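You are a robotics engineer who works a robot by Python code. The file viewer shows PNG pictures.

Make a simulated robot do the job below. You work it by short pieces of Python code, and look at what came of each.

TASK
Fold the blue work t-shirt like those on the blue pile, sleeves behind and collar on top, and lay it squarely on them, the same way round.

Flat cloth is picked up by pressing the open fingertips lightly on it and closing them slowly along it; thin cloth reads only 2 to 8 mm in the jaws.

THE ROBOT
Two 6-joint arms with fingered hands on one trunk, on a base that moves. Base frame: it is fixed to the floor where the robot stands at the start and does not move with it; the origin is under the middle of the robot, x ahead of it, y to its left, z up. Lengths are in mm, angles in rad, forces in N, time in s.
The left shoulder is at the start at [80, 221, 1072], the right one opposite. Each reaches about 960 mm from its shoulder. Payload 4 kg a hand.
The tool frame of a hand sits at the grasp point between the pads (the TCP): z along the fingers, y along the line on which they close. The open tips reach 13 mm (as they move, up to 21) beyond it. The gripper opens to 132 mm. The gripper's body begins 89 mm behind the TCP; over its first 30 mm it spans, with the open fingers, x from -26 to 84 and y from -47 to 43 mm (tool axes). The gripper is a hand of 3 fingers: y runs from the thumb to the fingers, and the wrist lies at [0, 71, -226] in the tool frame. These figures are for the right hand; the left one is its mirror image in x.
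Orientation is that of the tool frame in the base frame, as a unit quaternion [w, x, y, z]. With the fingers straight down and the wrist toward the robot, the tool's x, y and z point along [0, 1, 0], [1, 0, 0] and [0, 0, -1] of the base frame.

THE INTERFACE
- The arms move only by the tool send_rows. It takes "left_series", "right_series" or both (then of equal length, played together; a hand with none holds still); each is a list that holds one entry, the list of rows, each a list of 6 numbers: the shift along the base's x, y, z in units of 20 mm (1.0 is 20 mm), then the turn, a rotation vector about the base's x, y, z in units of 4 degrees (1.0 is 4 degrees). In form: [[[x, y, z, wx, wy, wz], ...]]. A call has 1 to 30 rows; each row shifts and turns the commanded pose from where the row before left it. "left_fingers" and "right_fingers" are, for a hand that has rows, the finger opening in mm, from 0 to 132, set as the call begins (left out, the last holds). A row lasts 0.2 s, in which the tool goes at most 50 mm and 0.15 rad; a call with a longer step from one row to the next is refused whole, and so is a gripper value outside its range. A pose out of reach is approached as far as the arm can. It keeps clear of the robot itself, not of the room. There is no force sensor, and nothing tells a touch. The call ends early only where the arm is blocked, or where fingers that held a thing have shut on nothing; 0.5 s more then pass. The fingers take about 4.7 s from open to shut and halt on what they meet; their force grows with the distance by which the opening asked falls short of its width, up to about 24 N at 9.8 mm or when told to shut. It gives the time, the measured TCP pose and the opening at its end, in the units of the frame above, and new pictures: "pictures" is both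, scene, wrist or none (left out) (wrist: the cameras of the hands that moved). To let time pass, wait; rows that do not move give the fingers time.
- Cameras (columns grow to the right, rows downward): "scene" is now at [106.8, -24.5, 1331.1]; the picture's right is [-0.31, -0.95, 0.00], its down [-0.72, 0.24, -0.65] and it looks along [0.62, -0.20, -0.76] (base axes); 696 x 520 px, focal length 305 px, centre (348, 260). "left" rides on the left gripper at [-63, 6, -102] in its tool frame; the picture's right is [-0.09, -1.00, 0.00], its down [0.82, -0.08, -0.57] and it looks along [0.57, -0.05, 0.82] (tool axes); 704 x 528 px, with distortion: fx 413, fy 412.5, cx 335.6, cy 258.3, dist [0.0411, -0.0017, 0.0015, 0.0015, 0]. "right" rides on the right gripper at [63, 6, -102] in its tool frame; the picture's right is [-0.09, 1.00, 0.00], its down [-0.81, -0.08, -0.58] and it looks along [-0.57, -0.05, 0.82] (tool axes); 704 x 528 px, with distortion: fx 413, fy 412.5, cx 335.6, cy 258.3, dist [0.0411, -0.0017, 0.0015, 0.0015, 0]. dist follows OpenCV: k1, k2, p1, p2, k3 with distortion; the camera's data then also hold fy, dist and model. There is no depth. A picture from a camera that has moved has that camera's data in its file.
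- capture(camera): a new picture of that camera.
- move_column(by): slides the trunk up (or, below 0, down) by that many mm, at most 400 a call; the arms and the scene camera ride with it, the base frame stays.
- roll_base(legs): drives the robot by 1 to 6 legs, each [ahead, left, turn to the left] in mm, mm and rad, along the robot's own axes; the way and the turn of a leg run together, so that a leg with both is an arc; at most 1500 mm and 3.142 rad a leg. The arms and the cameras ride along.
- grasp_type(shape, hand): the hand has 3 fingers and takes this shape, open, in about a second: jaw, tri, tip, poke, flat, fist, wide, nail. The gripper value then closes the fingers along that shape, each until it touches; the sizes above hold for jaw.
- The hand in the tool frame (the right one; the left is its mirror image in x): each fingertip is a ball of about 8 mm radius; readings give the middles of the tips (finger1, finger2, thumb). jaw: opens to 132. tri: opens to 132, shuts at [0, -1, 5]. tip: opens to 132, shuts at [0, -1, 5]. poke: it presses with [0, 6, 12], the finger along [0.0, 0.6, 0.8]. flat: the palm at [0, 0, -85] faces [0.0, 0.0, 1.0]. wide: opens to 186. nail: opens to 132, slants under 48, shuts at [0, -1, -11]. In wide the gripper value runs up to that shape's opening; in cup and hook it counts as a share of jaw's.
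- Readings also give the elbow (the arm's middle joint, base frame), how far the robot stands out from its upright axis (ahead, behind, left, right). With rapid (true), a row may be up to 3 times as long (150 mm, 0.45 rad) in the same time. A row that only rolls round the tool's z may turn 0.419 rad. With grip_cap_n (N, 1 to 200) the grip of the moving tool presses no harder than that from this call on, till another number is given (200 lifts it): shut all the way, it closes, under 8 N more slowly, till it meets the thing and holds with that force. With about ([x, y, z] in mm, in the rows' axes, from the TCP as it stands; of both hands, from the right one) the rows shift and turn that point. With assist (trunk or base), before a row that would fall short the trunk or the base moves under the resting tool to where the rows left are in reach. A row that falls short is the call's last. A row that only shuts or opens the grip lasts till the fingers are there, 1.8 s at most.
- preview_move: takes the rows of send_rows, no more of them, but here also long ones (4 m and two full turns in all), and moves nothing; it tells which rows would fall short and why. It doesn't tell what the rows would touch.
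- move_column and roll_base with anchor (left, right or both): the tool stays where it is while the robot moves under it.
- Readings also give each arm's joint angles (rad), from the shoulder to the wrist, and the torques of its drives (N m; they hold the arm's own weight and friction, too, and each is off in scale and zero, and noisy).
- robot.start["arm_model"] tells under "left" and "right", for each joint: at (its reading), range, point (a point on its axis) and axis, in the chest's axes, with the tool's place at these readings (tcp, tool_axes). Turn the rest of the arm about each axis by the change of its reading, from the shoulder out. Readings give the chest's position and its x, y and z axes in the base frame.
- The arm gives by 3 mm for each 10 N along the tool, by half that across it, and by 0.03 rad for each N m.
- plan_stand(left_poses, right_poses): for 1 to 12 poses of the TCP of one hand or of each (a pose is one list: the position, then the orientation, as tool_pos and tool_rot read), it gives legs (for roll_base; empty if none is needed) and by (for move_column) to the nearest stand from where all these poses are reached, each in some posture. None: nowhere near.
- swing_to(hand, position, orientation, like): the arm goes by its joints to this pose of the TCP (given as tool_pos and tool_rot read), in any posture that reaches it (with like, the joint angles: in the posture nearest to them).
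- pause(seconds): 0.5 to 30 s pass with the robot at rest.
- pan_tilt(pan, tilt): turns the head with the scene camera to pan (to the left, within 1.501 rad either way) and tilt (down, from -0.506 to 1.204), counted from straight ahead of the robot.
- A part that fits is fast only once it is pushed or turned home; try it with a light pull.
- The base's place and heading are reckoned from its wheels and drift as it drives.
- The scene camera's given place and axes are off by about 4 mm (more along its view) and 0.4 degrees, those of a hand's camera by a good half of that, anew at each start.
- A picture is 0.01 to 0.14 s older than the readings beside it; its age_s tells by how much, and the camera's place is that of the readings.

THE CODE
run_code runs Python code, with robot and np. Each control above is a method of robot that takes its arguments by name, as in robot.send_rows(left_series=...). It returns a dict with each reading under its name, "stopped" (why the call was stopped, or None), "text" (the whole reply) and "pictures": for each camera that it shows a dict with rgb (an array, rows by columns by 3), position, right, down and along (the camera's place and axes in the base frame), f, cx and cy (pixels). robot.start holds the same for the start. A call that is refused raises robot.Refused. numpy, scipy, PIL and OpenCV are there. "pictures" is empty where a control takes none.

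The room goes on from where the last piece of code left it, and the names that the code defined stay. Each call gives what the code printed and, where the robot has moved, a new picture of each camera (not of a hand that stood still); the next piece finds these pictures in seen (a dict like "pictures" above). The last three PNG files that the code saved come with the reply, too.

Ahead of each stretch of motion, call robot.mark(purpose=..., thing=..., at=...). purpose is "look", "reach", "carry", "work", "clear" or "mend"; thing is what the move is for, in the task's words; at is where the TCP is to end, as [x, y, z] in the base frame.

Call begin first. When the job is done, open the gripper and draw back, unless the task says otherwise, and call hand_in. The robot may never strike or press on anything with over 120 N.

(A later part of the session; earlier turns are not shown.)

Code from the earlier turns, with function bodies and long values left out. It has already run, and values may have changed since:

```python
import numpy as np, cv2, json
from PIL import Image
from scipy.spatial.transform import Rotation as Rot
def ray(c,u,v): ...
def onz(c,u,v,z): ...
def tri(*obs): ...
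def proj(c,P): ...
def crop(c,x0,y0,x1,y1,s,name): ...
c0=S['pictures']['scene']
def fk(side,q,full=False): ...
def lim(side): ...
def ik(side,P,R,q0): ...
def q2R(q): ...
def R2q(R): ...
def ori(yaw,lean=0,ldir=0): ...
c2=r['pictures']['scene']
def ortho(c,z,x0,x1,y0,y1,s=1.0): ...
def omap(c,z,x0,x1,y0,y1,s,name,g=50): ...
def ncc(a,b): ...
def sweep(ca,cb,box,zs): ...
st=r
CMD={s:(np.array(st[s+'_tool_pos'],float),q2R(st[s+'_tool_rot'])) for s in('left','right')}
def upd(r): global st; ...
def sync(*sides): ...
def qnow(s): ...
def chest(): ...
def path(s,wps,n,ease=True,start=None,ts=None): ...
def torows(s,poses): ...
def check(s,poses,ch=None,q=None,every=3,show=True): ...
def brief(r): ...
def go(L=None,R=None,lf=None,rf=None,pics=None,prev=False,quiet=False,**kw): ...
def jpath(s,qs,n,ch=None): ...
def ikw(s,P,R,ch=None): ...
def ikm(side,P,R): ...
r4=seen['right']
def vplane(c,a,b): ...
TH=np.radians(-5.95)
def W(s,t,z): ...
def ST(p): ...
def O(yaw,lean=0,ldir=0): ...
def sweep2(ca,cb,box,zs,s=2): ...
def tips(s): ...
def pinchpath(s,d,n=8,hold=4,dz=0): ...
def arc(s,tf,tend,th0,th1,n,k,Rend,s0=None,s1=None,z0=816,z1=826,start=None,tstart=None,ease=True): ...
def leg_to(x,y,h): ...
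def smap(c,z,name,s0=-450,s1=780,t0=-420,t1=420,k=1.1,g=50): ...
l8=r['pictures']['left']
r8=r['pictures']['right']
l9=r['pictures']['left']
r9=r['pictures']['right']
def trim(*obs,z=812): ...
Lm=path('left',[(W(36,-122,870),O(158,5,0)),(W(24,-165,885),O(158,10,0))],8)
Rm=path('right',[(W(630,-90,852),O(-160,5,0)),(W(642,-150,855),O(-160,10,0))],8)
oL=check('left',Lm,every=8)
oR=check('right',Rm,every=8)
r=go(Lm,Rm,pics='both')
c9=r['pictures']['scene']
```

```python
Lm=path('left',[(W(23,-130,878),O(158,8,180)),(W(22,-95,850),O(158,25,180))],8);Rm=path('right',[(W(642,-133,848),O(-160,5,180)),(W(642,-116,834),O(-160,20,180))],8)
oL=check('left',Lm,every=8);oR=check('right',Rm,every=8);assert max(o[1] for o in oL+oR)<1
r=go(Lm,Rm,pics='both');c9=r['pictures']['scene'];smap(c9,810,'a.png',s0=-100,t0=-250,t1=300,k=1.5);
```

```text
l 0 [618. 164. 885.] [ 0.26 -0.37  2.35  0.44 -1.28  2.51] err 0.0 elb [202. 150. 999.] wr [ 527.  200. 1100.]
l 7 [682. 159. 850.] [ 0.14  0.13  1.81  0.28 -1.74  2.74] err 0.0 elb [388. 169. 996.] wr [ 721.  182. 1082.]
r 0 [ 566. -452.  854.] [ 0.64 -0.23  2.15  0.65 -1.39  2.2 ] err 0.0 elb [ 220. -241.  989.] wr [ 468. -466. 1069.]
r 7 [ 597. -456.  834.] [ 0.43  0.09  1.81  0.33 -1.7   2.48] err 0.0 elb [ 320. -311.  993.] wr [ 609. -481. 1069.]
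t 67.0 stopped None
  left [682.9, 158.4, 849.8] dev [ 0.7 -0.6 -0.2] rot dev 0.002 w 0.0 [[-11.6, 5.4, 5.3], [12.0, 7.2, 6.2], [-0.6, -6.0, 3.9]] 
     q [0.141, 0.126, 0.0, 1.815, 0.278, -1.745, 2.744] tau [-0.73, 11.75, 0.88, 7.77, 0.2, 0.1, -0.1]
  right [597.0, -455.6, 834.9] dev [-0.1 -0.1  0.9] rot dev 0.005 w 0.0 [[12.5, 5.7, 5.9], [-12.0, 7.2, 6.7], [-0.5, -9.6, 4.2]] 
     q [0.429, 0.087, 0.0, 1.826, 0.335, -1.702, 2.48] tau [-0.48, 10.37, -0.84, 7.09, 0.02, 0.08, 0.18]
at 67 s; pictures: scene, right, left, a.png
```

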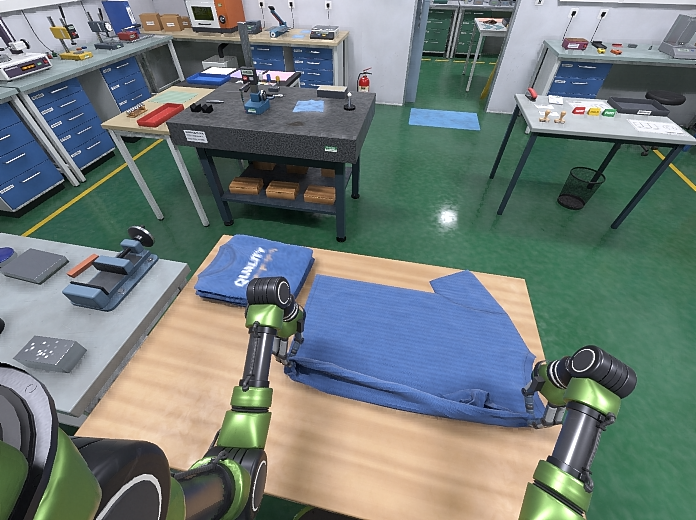

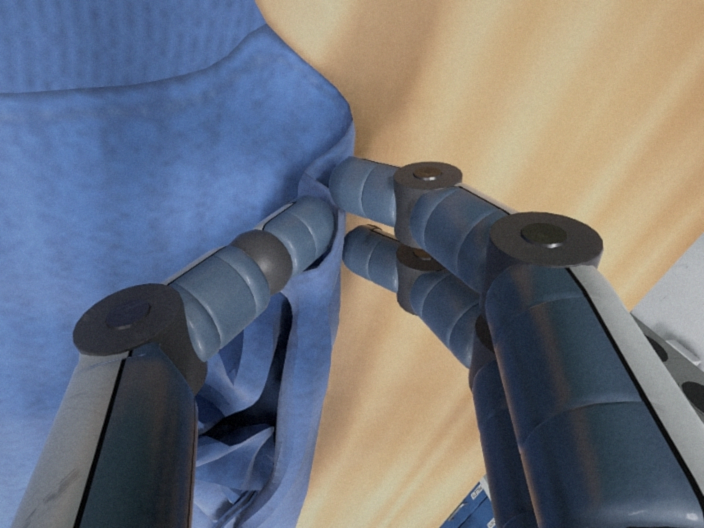

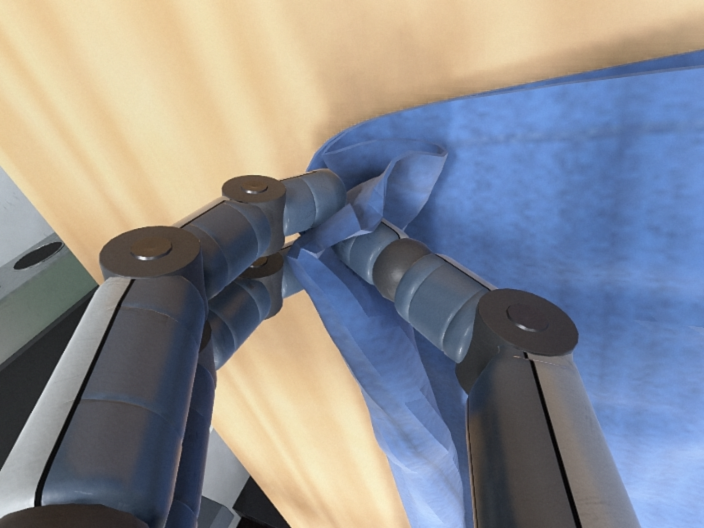

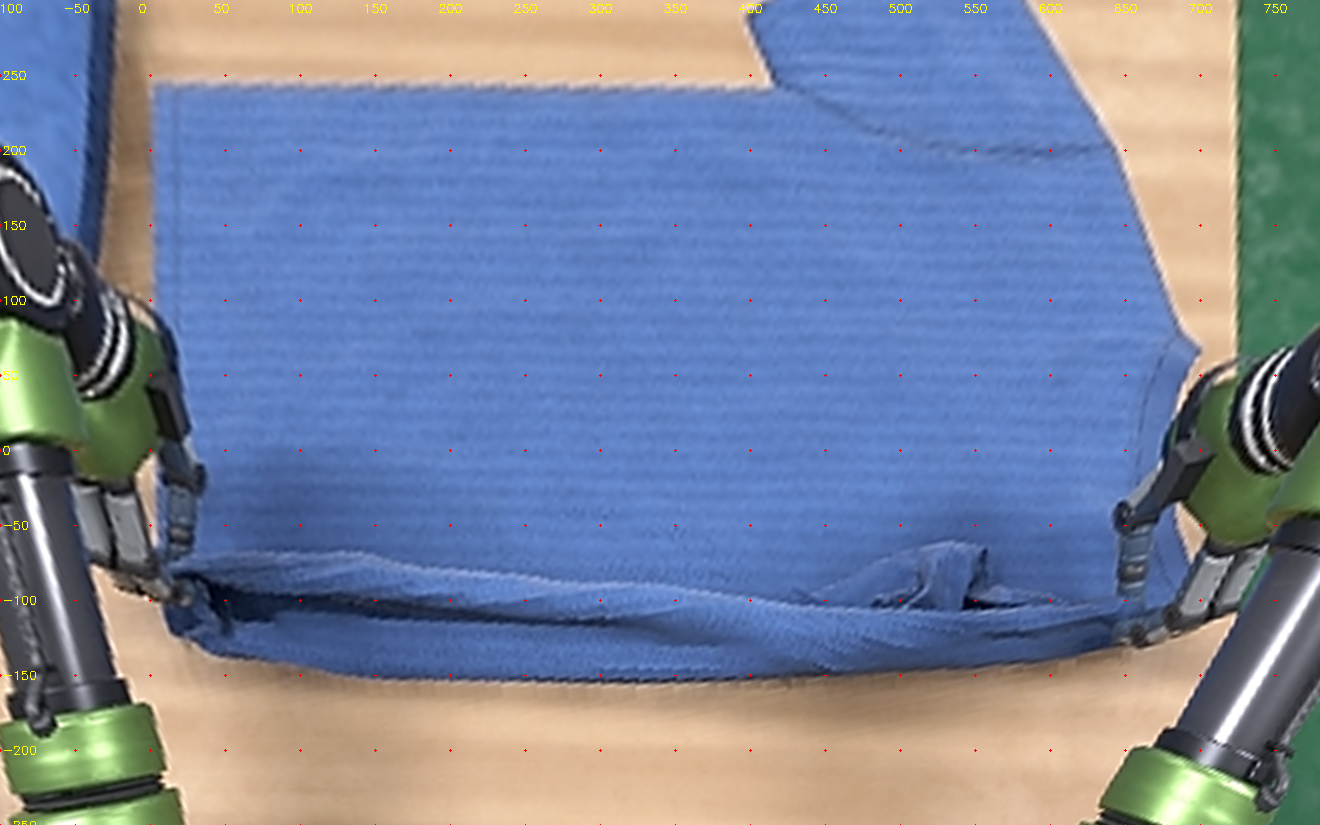

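```python
robot.mark(purpose="mend",thing="near sleeve of the blue t-shirt",at=[float(x) for x in W(535,-70,885)])
go(R=[CMD['right']]*4,rf=40,quiet=True)
Rm=path('right',[(W(640,-108,865),O(-160,15,180)),(W(590,-80,892),O(-155,6,180)),(W(540,-65,888),O(-150,0,180))],10)
oR=check('right',Rm,show=False);assert max(o[1] for o in oR)<1
r=go(R=Rm,pics='both');c9=r['pictures']['scene'];r10=r['pictures']['right'];smap(c9,810,'a.png',s0=-100,t0=-250,t1=300,k=1.5);smap(r10,815,'c.png',s0=340,s1=700,t0=-200,t1=60,k=3.2,g=20);
```

```text
t 71.2 stopped None
  left [682.4, 158.5, 849.8] dev [ 0.2 -0.5 -0.2] rot dev 0.004 w 0.0 [[-11.6, 5.4, 5.3], [12.0, 7.2, 6.2], [-0.6, -6.0, 3.9]] 
     q [0.141, 0.124, 0.0, 1.815, 0.279, -1.744, 2.744] tau [-0.46, 11.77, 0.82, 7.85, 0.18, 0.15, -0.14]
  right [657.6, -359.8, 888.3] dev [-0.8 -0.4  0.3] rot dev 0.004 w 40.9 [[11.6, 27.6, 5.0], [-11.8, 27.6, 4.7], [-0.1, -28.7, 3.5]] 
     q [0.229, -0.01, 0.0, 2.073, 0.457, -1.517, 2.494] tau [-0.11, 9.12, -1.37, 6.89, 0.26, 0.51, 0.11]
at 71 s; pictures: scene, right, a.png, c.png
```

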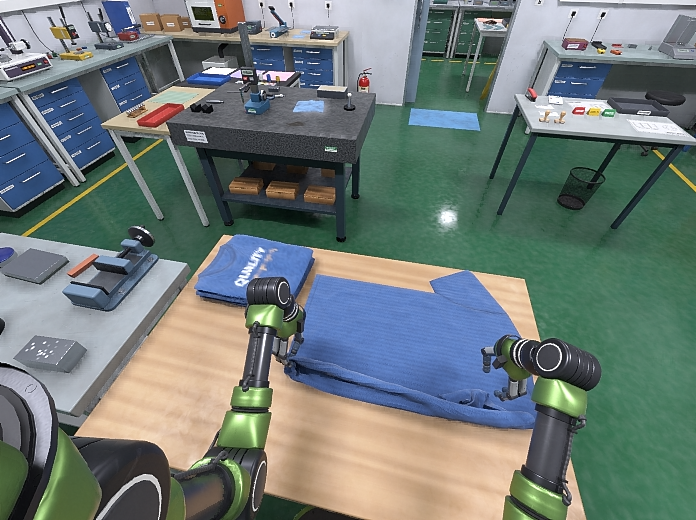

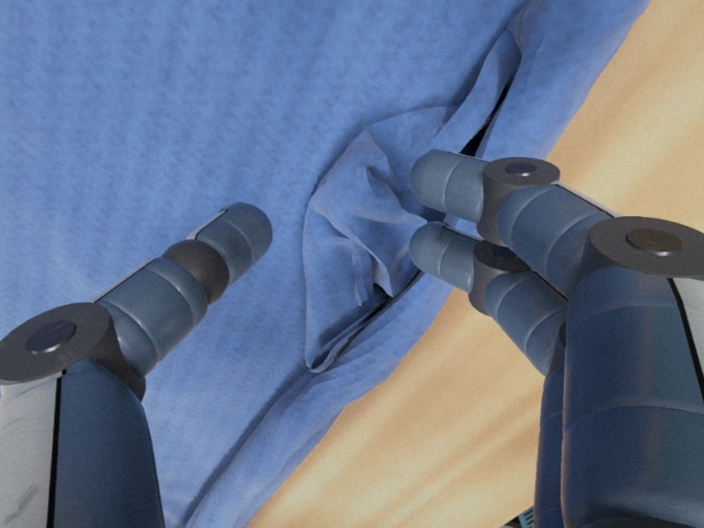

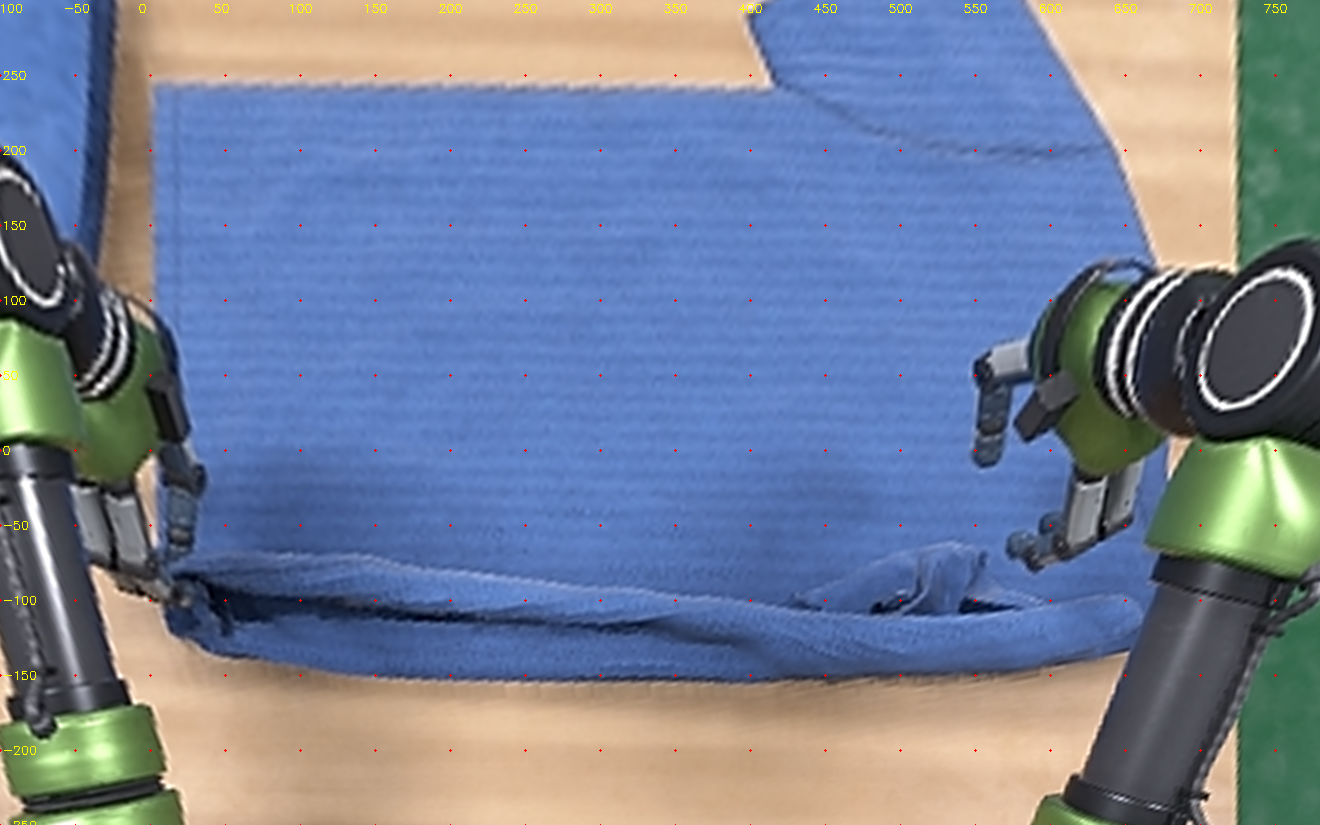

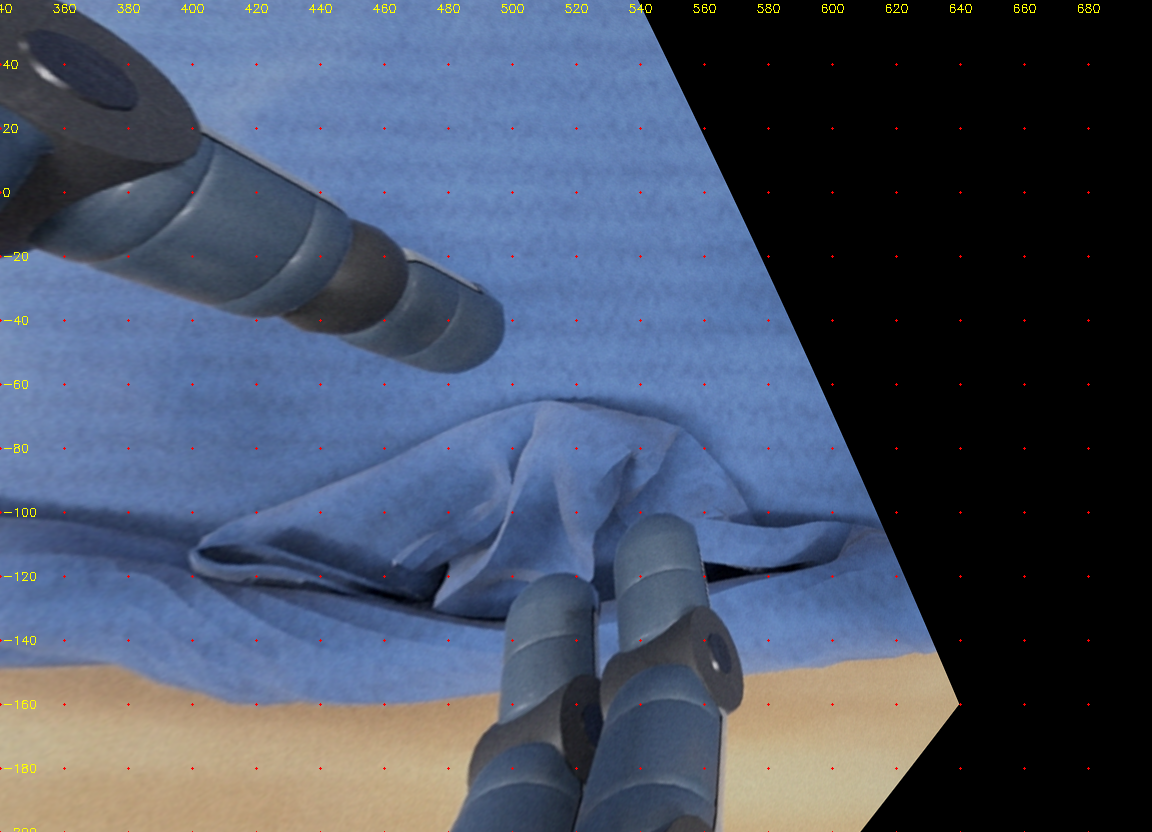

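```python
Rm=path('right',[(W(508,-95,862),O(-112,4,0)),(W(503,-100,832),O(-105,4,0))],9)
oR=check('right',Rm,every=4);assert max(o[1] for o in oR)<1
r=go(R=Rm,rf=34,pics='wrist',quiet=True);Image.fromarray(r['pictures']['right']['rgb']).save('a.png')
r=go(R=[Rm[-1]]*8,rf=0,pics='wrist')
```

```text
r 0 [ 656. -356.  888.] [ 0.23 -0.01  2.07  0.48 -1.53  2.45] err 0.0 elb [ 289. -285.  987.] wr [ 592. -388. 1113.]
r 4 [ 640. -335.  876.] [ 0.23 -0.05  2.07  0.65 -1.65  2.1 ] err 0.0 elb [ 277. -281.  986.] wr [ 584. -387. 1100.]
r 8 [ 627. -319.  832.] [ 0.22 -0.08  1.96  0.72 -1.73  1.77] err 0.0 elb [ 267. -277.  986.] wr [ 586. -383. 1056.]
t 77.1 stopped None
  left [682.5, 158.5, 849.8] dev [ 0.3 -0.5 -0.2] rot dev 0.004 w 0.0 [[-11.6, 5.4, 5.3], [12.0, 7.2, 6.2], [-0.6, -6.0, 3.9]] 
     q [0.141, 0.124, 0.0, 1.815, 0.279, -1.744, 2.744] tau [-0.58, 11.73, 0.86, 7.94, 0.19, 0.15, -0.12]
  right [627.0, -319.1, 832.1] dev [-0.4 -0.2  0.1] rot dev 0.006 w 0.0 [[12.0, 2.1, 6.1], [-11.6, 6.6, 4.9], [-0.3, -8.6, 4.6]] 
     q [0.22, -0.08, 0.0, 1.97, 0.723, -1.726, 1.77] tau [-1.09, 7.31, -0.96, 7.57, 0.42, 0.18, 0.03]
at 77 s; pictures: scene, right, a.png
```

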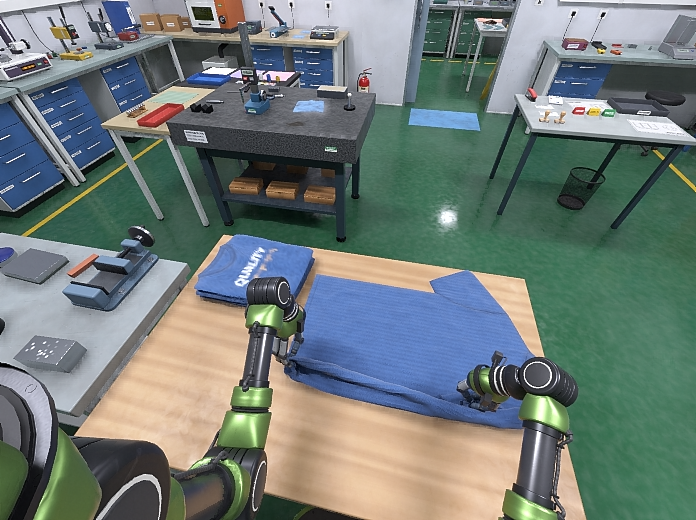

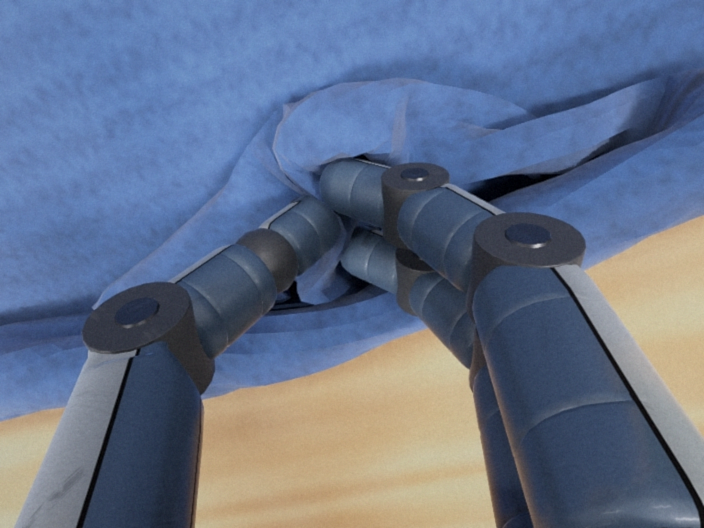

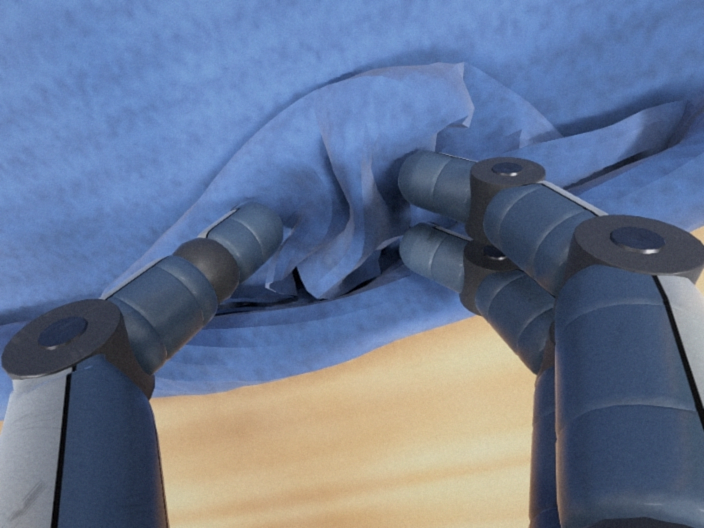

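```python
print(ST(CMD['left'][0]),ST(CMD['right'][0]),st['time'])
robot.mark(purpose="mend",thing="near sleeve of the blue t-shirt",at=[float(x) for x in W(522,-25,862)])
Rm=path('right',[(W(510,-80,862),O(-115,6,180)),(W(522,-25,862),O(-138,22,180))],9)
oR=check('right',Rm,every=4);assert max(o[1] for o in oR)<1
r=go(R=Rm,pics='both');c9=r['pictures']['scene'];smap(c9,810,'a.png',s0=-100,t0=-250,t1=300,k=1.5);
```

```text
[ 22. -95. 850.] [ 503. -100.  832.] 77.1
r 0 [ 631. -321.  840.] [ 0.21 -0.05  1.96  0.71 -1.75  1.84] err 0.0 elb [ 277. -280.  986.] wr [ 595. -384. 1065.]
r 4 [ 663. -334.  862.] [ 0.18  0.15  1.81  0.6  -1.8   2.22] err 0.0 elb [ 347. -300.  997.] wr [ 665. -391. 1091.]
r 8 [ 700. -346.  862.] [ 0.15  0.32  1.58  0.48 -1.77  2.48] err 0.0 elb [ 405. -312. 1018.] wr [ 731. -396. 1091.]
t 79.6 stopped None
  left [682.4, 158.5, 849.8] dev [ 0.2 -0.5 -0.2] rot dev 0.003 w 0.0 [[-11.6, 5.4, 5.3], [12.0, 7.2, 6.2], [-0.6, -6.0, 3.9]] 
     q [0.141, 0.122, 0.0, 1.819, 0.279, -1.744, 2.744] tau [-0.45, 11.5, 0.92, 7.82, 0.15, 0.13, -0.13]
  right [699.9, -345.5, 862.6] dev [-0.1  0.1  0.6] rot dev 0.006 w 0.0 [[12.0, 2.1, 6.1], [-11.6, 6.6, 4.9], [-0.3, -7.3, 5.2]] 
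     q [0.15, 0.309, 0.0, 1.597, 0.475, -1.773, 2.475] tau [-0.1, 14.06, -0.72, 7.45, 0.22, 0.14, 0.02]
at 80 s; pictures: scene, right, a.png
```

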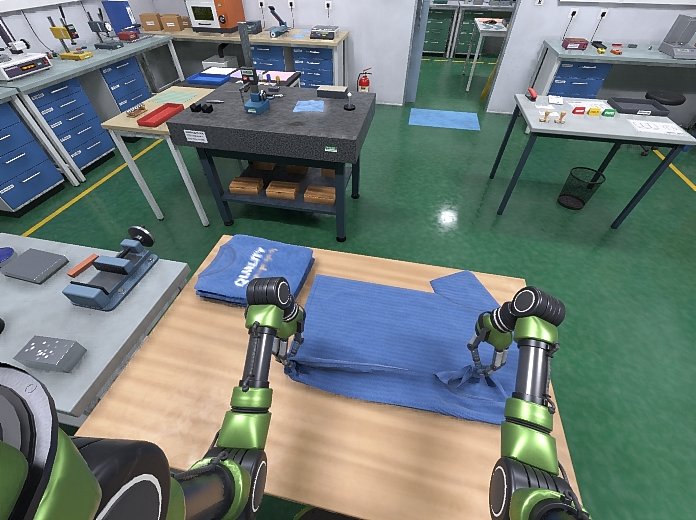

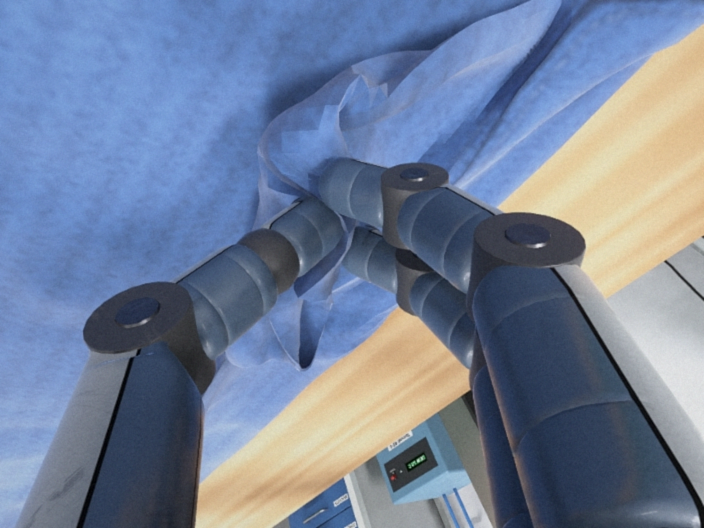

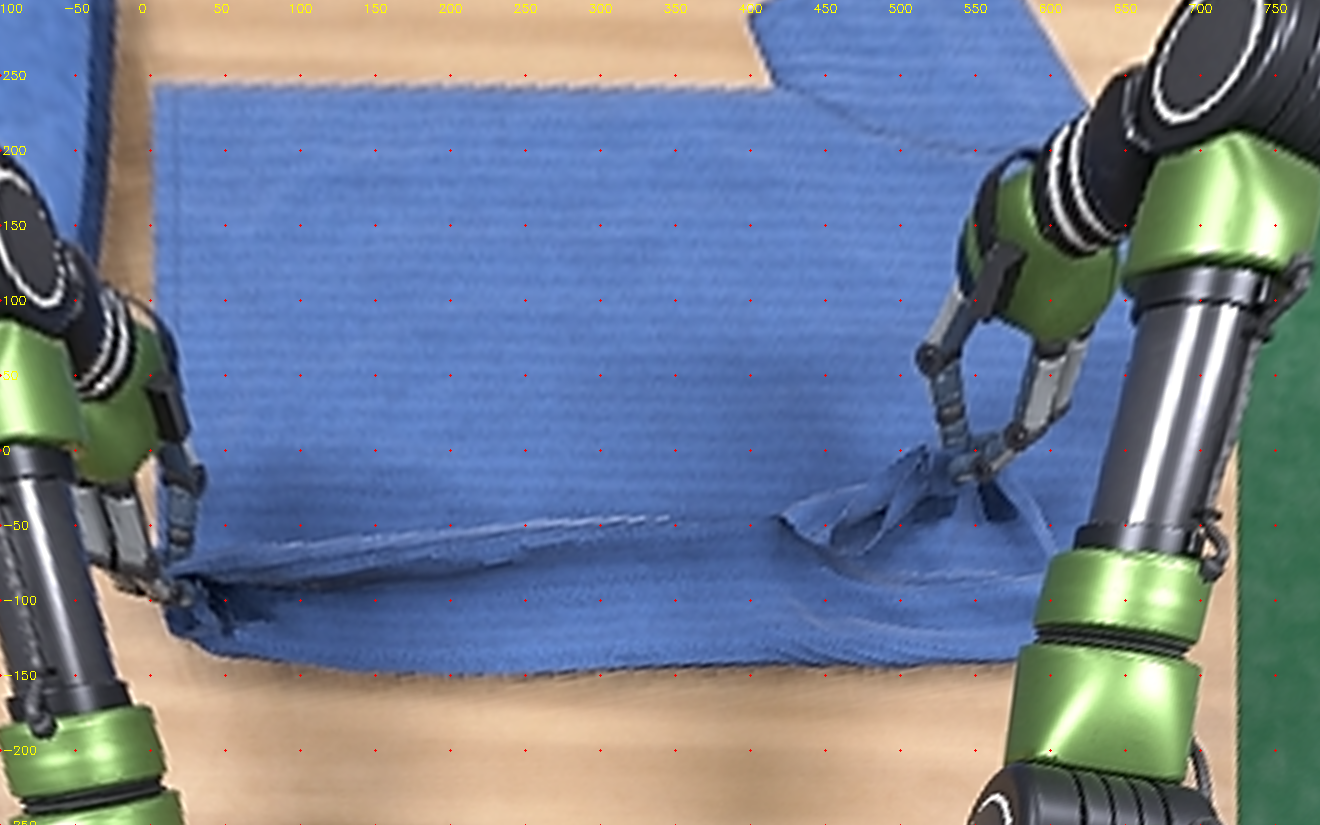

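```python
Lm=path('left',[(W(20,-78,831),O(158,25,180))],5);Rm=path('right',[(W(525,-8,830),O(-138,15,180))],5)
robot.mark(purpose="work",thing="lay down the near flap of the blue t-shirt",at=[float(x) for x in Rm[-1][0]])
go(Lm,Rm,quiet=True)
robot.mark(purpose="clear",thing="near flap of the blue t-shirt",at=[float(x) for x in W(528,70,915)])
Lo=[Lm[-1]]*2+path('left',[(W(20,-58,834),O(158,18,180))],5);Ro=[Rm[-1]]*2+path('right',[(W(525,0,831),O(-138,12,180))],5)
Lo+=path('left',[(W(21,-35,865),O(158,12,180)),(W(25,20,915),O(158))],7,start=Lo[-1]);Ro+=path('right',[(W(526,15,865),O(-142,8,180)),(W(528,70,915),O(-155))],7,start=Ro[-1])
o=check('left',Lo,show=False)+check('right',Ro,show=False);assert max(x[1] for x in o)<1
r=go(Lo,Ro,lf=38,rf=38,pics='both');c9=r['pictures']['scene'];smap(c9,810,'a.png',s0=-100,t0=-250,t1=400,k=1.4);
```

```text
t 85.3 stopped None
  left [796.4, 144.0, 914.5] dev [ 0.1 -0.1 -0.5] rot dev 0.006 w 39.2 [[-11.4, 26.4, 4.8], [12.2, 27.0, 5.5], [0.1, -28.1, 3.9]] 
     q [0.131, 0.208, 0.0, 1.887, 0.325, -1.473, 2.695] tau [-0.28, 13.58, 0.95, 8.4, 0.37, 0.45, -0.14]
  right [794.2, -361.5, 915.4] dev [ 0.3 -0.1  0.4] rot dev 0.002 w 38.6 [[12.4, 27.1, 5.4], [-12.2, 27.4, 6.0], [-0.3, -27.6, 3.8]] 
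     q [0.129, 0.333, 0.0, 1.712, 0.358, -1.433, 2.639] tau [-0.95, 15.27, -0.75, 7.58, 0.07, 0.56, 0.12]
at 85 s; pictures: scene, right, left, a.png
```

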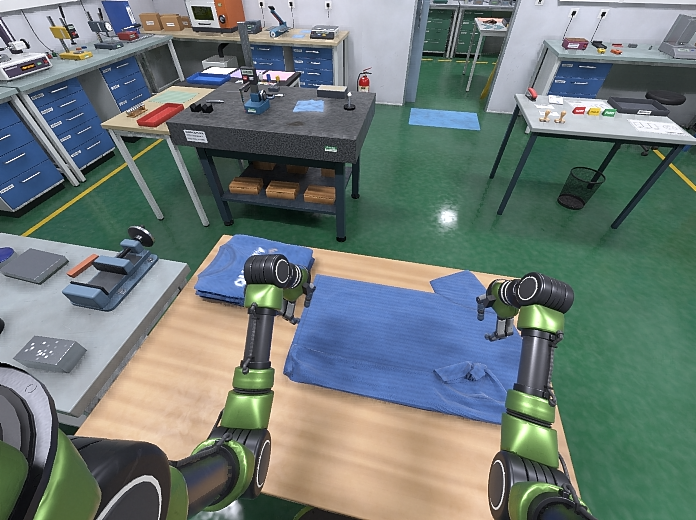

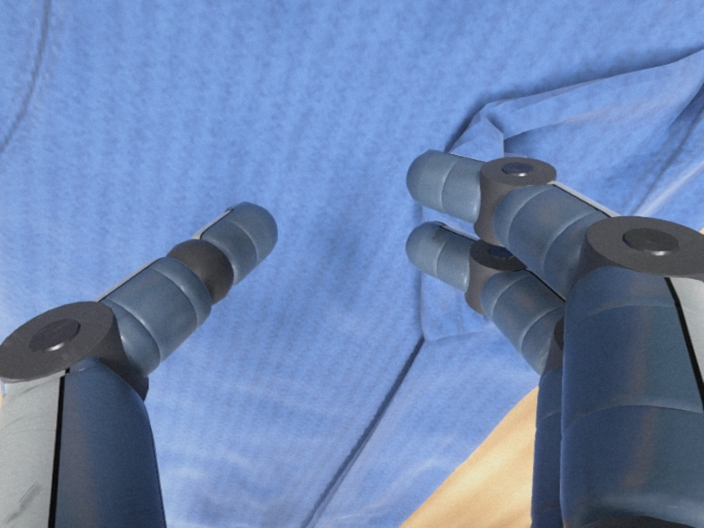

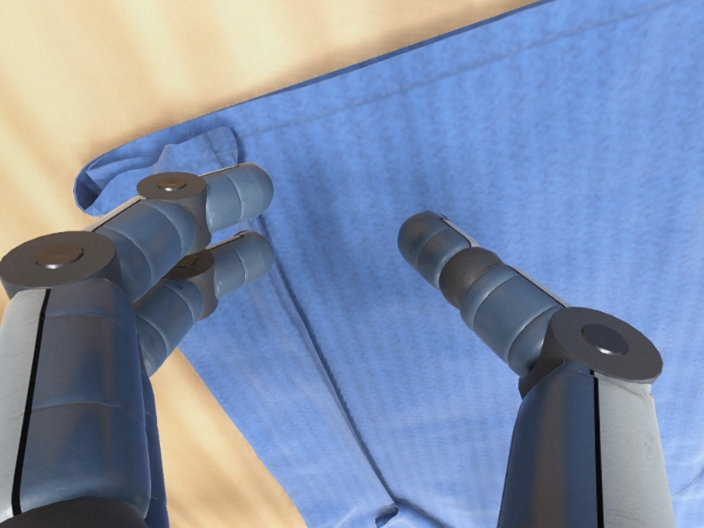

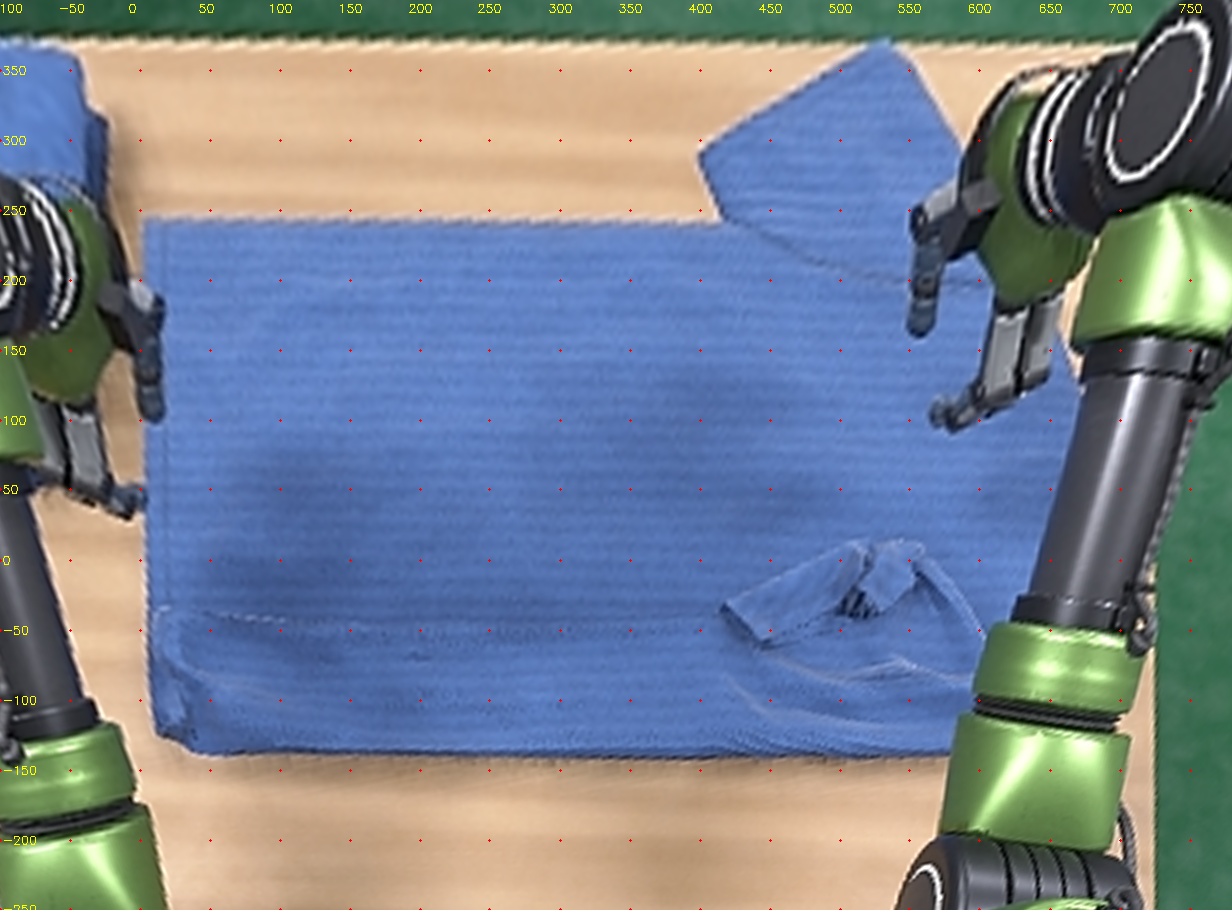

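```python
def stance(sb,tb,z=1362,dh=0): return (W(sb,tb,z),Rot.from_rotvec([0,0,TH+np.radians(dh)]).as_matrix())
print('base now',ST(list(st['chest position'])))
print('legs',ST(onz(c0,153,466,0)),ST(onz(c0,433,399,0)),ST(onz(c2,237,412,0)),ST(onz(c2,491,505,0)))
print('base outline',[tuple(onz(r4,u,v,262).round()[:2]) for u,v in ((392,176),(440,218),(466,258),(458,295),(228,280),(245,300),(320,352))])
def rel(s,P,R,ch,q=None):
    C,A=ch
    if q is None:q,e=ikw(s,P,R,ch)
    else:q,e=ik(s,A.T@(P-C),A.T@R,q)
    el=fk(s,q,True)[2][2];return q,e,el
for sb,tb,z in ((276,-402,1362),(276,-402,1320),(300,-420,1320)):
    ch=stance(sb,tb,z);print(sb,tb,z)
    for s,P,R in (('left',W(28,222,814),O(163)),('right',W(528,348,814),O(-160)),('right',W(530,140,960),O(-160,15,0)),('left',W(24,95,832),O(163,28,0)),('right',W(532,-30,835),O(-160,25,0)),('right',W(532,-90,870),O(-160,10,0))):
        q,e,el=rel(s,P,R,ch);print('  ',s,ST(P),q.round(2),round(e,1),'elbow rel',el.round())
```

```text
base now [ 276.  -549.7 1362.3]
legs [-394.8 -348.1    0. ] [ 689.9 -350.3    0. ] [-403.4 -349.8    0. ] [ 700.7 -351.2    0. ]
base outline [(np.float64(118.0), np.float64(-225.0)), (np.float64(-23.0), np.float64(-243.0)), (np.float64(-146.0), np.float64(-229.0)), (np.float64(-226.0), np.float64(-159.0)), (np.float64(163.0), np.float64(214.0)), (np.float64(97.0), np.float64(231.0)), (np.float64(-155.0), np.float64(219.0))]
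276 -402 1362
   left [ 28. 222. 814.] [ 0.1   0.27  1.49  0.28 -1.12  2.71] 0.0 elbow rel [ 215.  234. -351.]
   right [528. 348. 814.] [ 0.09  0.69  0.82  0.36 -0.89  2.56] 0.0 elbow rel [ 346. -245. -264.]
   right [530. 140. 960.] [ 0.17  0.03  2.18  0.36 -1.32  2.67] 0.0 elbow rel [ 126. -229. -374.]
   left [ 24.  95. 832.] [ 0.2  -0.33  2.02  0.64 -0.66  2.29] 0.0 elbow rel [  -6.  203. -367.]
   right [532. -30. 835.] [ 0.41 -0.64  2.24  0.87 -0.8   1.97] 0.0 elbow rel [ -99. -145. -324.]
   right [532. -90. 870.] [ 0.43 -0.66  2.45  0.59 -1.14  2.27] 0.0 elbow rel [-103. -137. -319.]
276 -402 1320
   left [ 28. 222. 814.] [ 0.1   0.29  1.59  0.27 -1.23  2.74] 0.0 elbow rel [ 221.  235. -348.]
   right [528. 348. 814.] [ 0.09  0.67  0.97  0.33 -1.02  2.62] 0.0 elbow rel [ 341. -245. -269.]
   right [530. 140. 960.] [ 0.17  0.09  2.24  0.36 -1.45  2.72] 0.0 elbow rel [ 151. -233. -369.]
   left [ 24.  95. 832.] [ 0.2  -0.32  2.14  0.56 -0.76  2.4 ] 0.0 elbow rel [  -3.  204. -367.]
   right [532. -30. 835.] [ 0.41 -0.64  2.36  0.79 -0.88  2.09] 0.0 elbow rel [ -99. -144. -323.]
   right [532. -90. 870.] [ 0.43 -0.63  2.56  0.56 -1.26  2.35] 0.0 elbow rel [ -95. -141. -325.]
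300 -420 1320
   left [ 28. 222. 814.] [ 0.14  0.34  1.51  0.3  -1.22  2.69] 0.0 elbow rel [ 239.  244. -340.]
   right [528. 348. 814.] [ 0.05  0.74  0.85  0.31 -0.96  2.65] 0.0 elbow rel [ 359. -235. -250.]
   right [530. 140. 960.] [ 0.09  0.13  2.2   0.3  -1.42  2.77] 0.0 elbow rel [ 164. -229. -367.]
   left [ 24.  95. 832.] [ 0.27 -0.26  2.09  0.63 -0.81  2.33] 0.0 elbow rel [  22.  205. -372.]
   right [532. -30. 835.] [ 0.22 -0.61  2.35  0.62 -0.77  2.29] 0.0 elbow rel [-101. -180. -329.]
   right [532. -90. 870.] [ 0.24 -0.6   2.55  0.43 -1.19  2.53] 0.0 elbow rel [ -97. -179. -331.]
at 85 s; pictures: none, as the robot has not moved
```

```python
robot.mark(purpose="reach",thing="far hem corner and far sleeve of the blue t-shirt",at=[float(x) for x in W(528,346,845)])
b=W(340,-415,0);lg=leg_to(b[0],b[1],TH);print(lg)
r=upd(robot.roll_base(legs=[lg]));sync();print(r['stopped'],ST(r['chest position']),r['robot x, y, heading'],ST(CMD['left'][0]),ST(CMD['right'][0]))
c10=r['pictures']['scene'];smap(c10,805,'a.png')
Lm=path('left',[(W(50,205,880),O(161)),(W(29,221,848),O(163))],9);Rm=path('right',[(W(550,310,880),O(-158)),(W(528,346,848),O(-160))],9)
oL=check('left',Lm,every=8);oR=check('right',Rm,every=8)
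```

```text
[137.02375724645, -64.31146574399929, -0.0018470904936626203]
None [ 338.9 -412.1 1362.3] [332.0, -123.5, -0.099] [ 88.6 157.7 915. ] [591.6 207.4 915.6]
l 0 [933.  70. 912.] [ 0.14  0.22  1.86  0.32 -1.46  2.69] err 0.0 elb [ 554.   92. 1005.] wr [ 871.  103. 1138.]
l 8 [996. 119. 848.] [ 0.22  0.34  1.5   0.35 -1.23  2.61] err 0.0 elb [ 593.  107. 1021.] wr [ 931.  147. 1074.]
r 0 [ 936. -436.  914.] [ 0.12  0.36  1.66  0.35 -1.41  2.64] err 0.0 elb [ 552. -388. 1025.] wr [ 868. -459. 1140.]
r 8 [1068. -390.  848.] [-0.01  0.7   0.91  0.26 -0.95  2.72] err 0.0 elb [ 658. -376. 1100.] wr [1000. -407. 1074.]
at 88 s; pictures: scene, right, left, a.png
```

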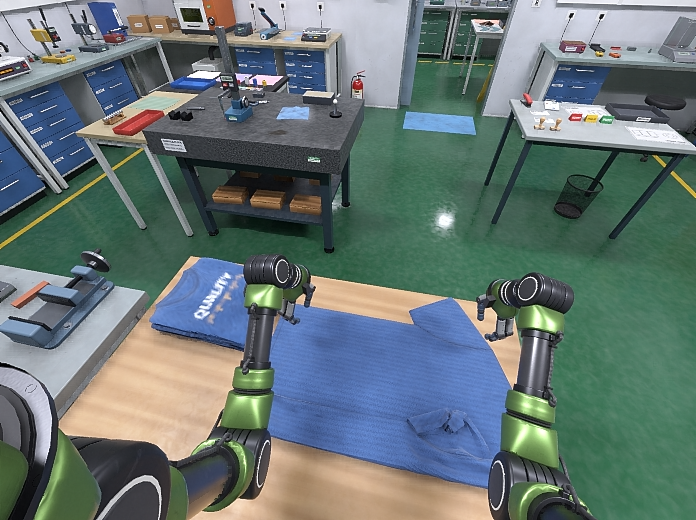

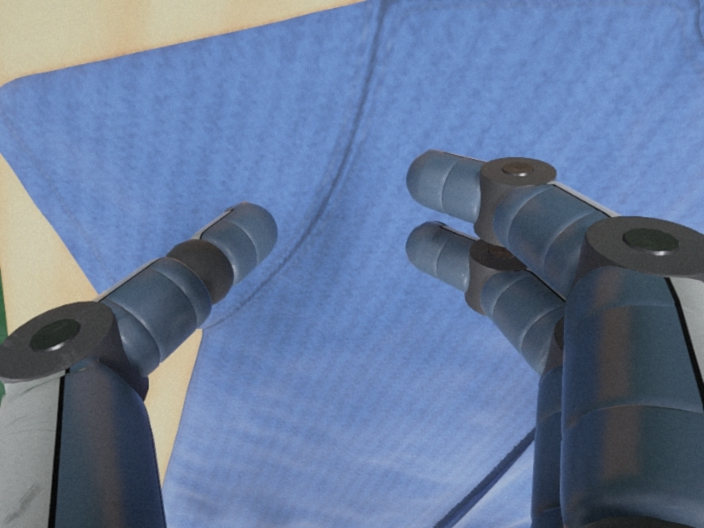

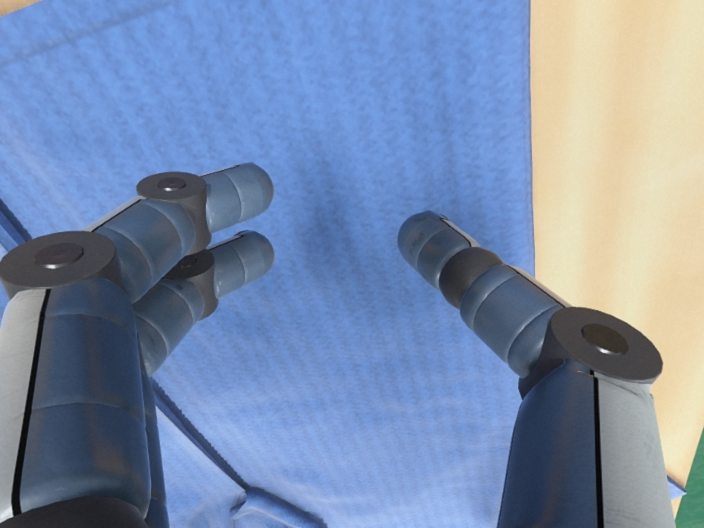

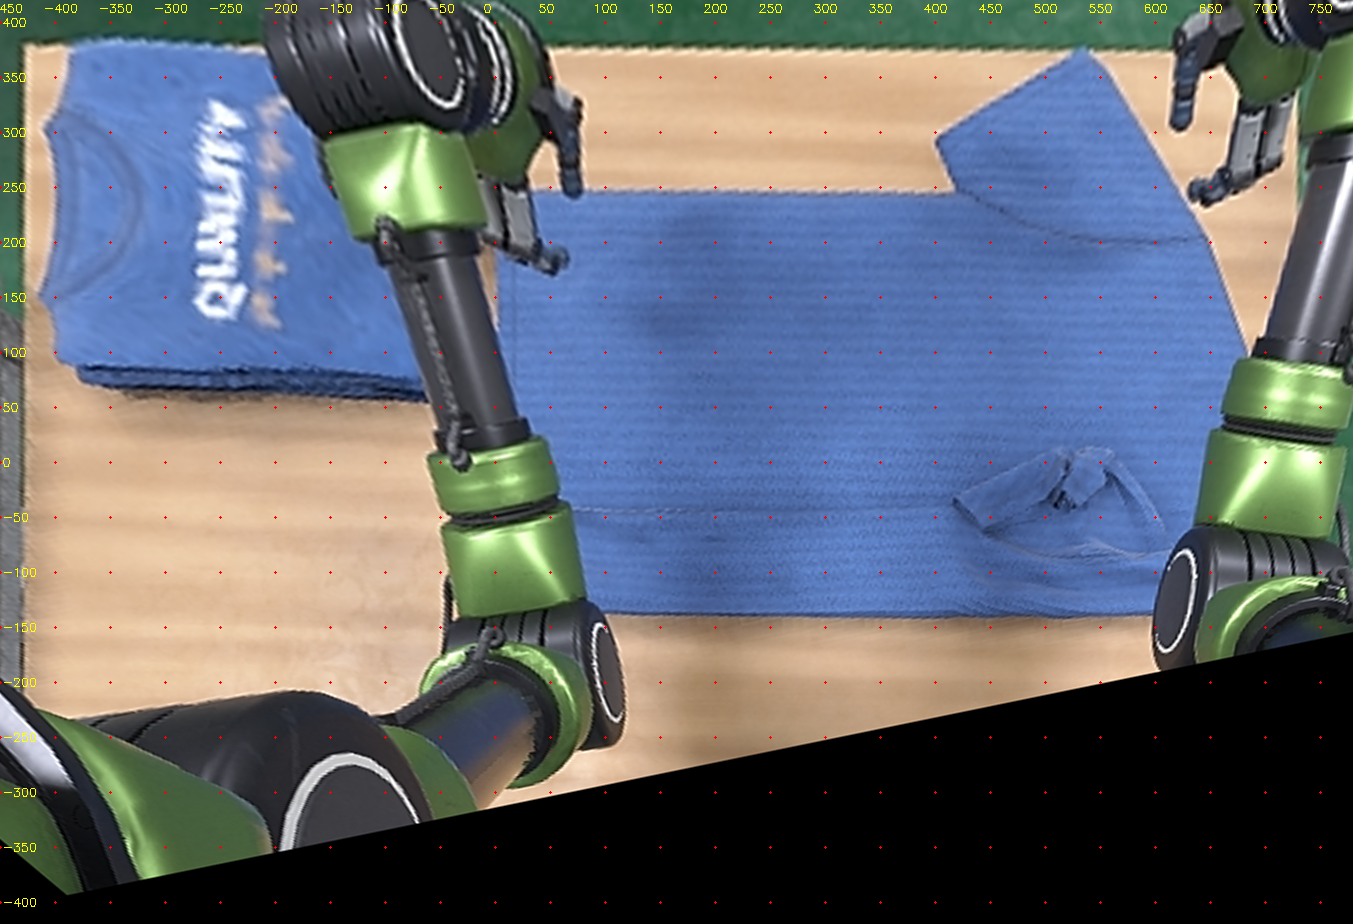

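```python
Lm=path('left',[(W(50,205,880),O(161)),(W(30,221,838),O(163))],9);Rm=path('right',[(W(550,310,880),O(-158)),(W(530,344,838),O(-160))],9)
r=go(Lm,Rm,pics='wrist');l11=r['pictures']['left'];r11=r['pictures']['right']
robot.mark(purpose="look",thing="blue t-shirt",at=[float(x) for x in Rm[-1][0]])
r=upd(robot.pan_tilt(pan=0.05,tilt=1.1))
smap(l11,806,'b.png',s0=-40,s1=140,t0=150,t1=300,k=5,g=20);smap(r11,806,'c.png',s0=440,s1=620,t0=270,t1=410,k=5,g=20);
print([ST(p) for p in tips('left')],[ST(p) for p in tips('right')])
```

```text
t 90.6 stopped None
  left [996.1, 118.7, 837.4] dev [ 0.4  0.4 -0.6] rot dev 0.003 w 39.2 [[-11.4, 26.4, 4.8], [12.2, 27.0, 5.5], [0.1, -28.1, 3.9]] 
     q [0.222, 0.326, 0.0, 1.487, 0.349, -1.203, 2.601] tau [-0.54, 15.65, 0.95, 8.72, 0.28, 0.49, -0.11]
  right [1066.6, -392.3, 837.8] dev [ 0.4 -0.5 -0.2] rot dev 0.004 w 38.6 [[12.4, 27.1, 5.4], [-12.2, 27.4, 6.0], [-0.3, -27.6, 3.8]] 
     q [-0.009, 0.682, 0.0, 0.911, 0.269, -0.937, 2.712] tau [-0.5, 21.05, -1.53, 8.12, 0.23, 0.41, 0.05]
[array([ 11.1, 199.5, 832.5]), array([ 33.5, 192.1, 831.9]), array([ 37.9, 248.4, 833.4])] [array([551.6, 323.5, 832.6]), array([528.6, 314.8, 831.9]), array([520.9, 370.5, 834.3])]
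at 92 s; pictures: scene, right, left, b.png, c.png
```

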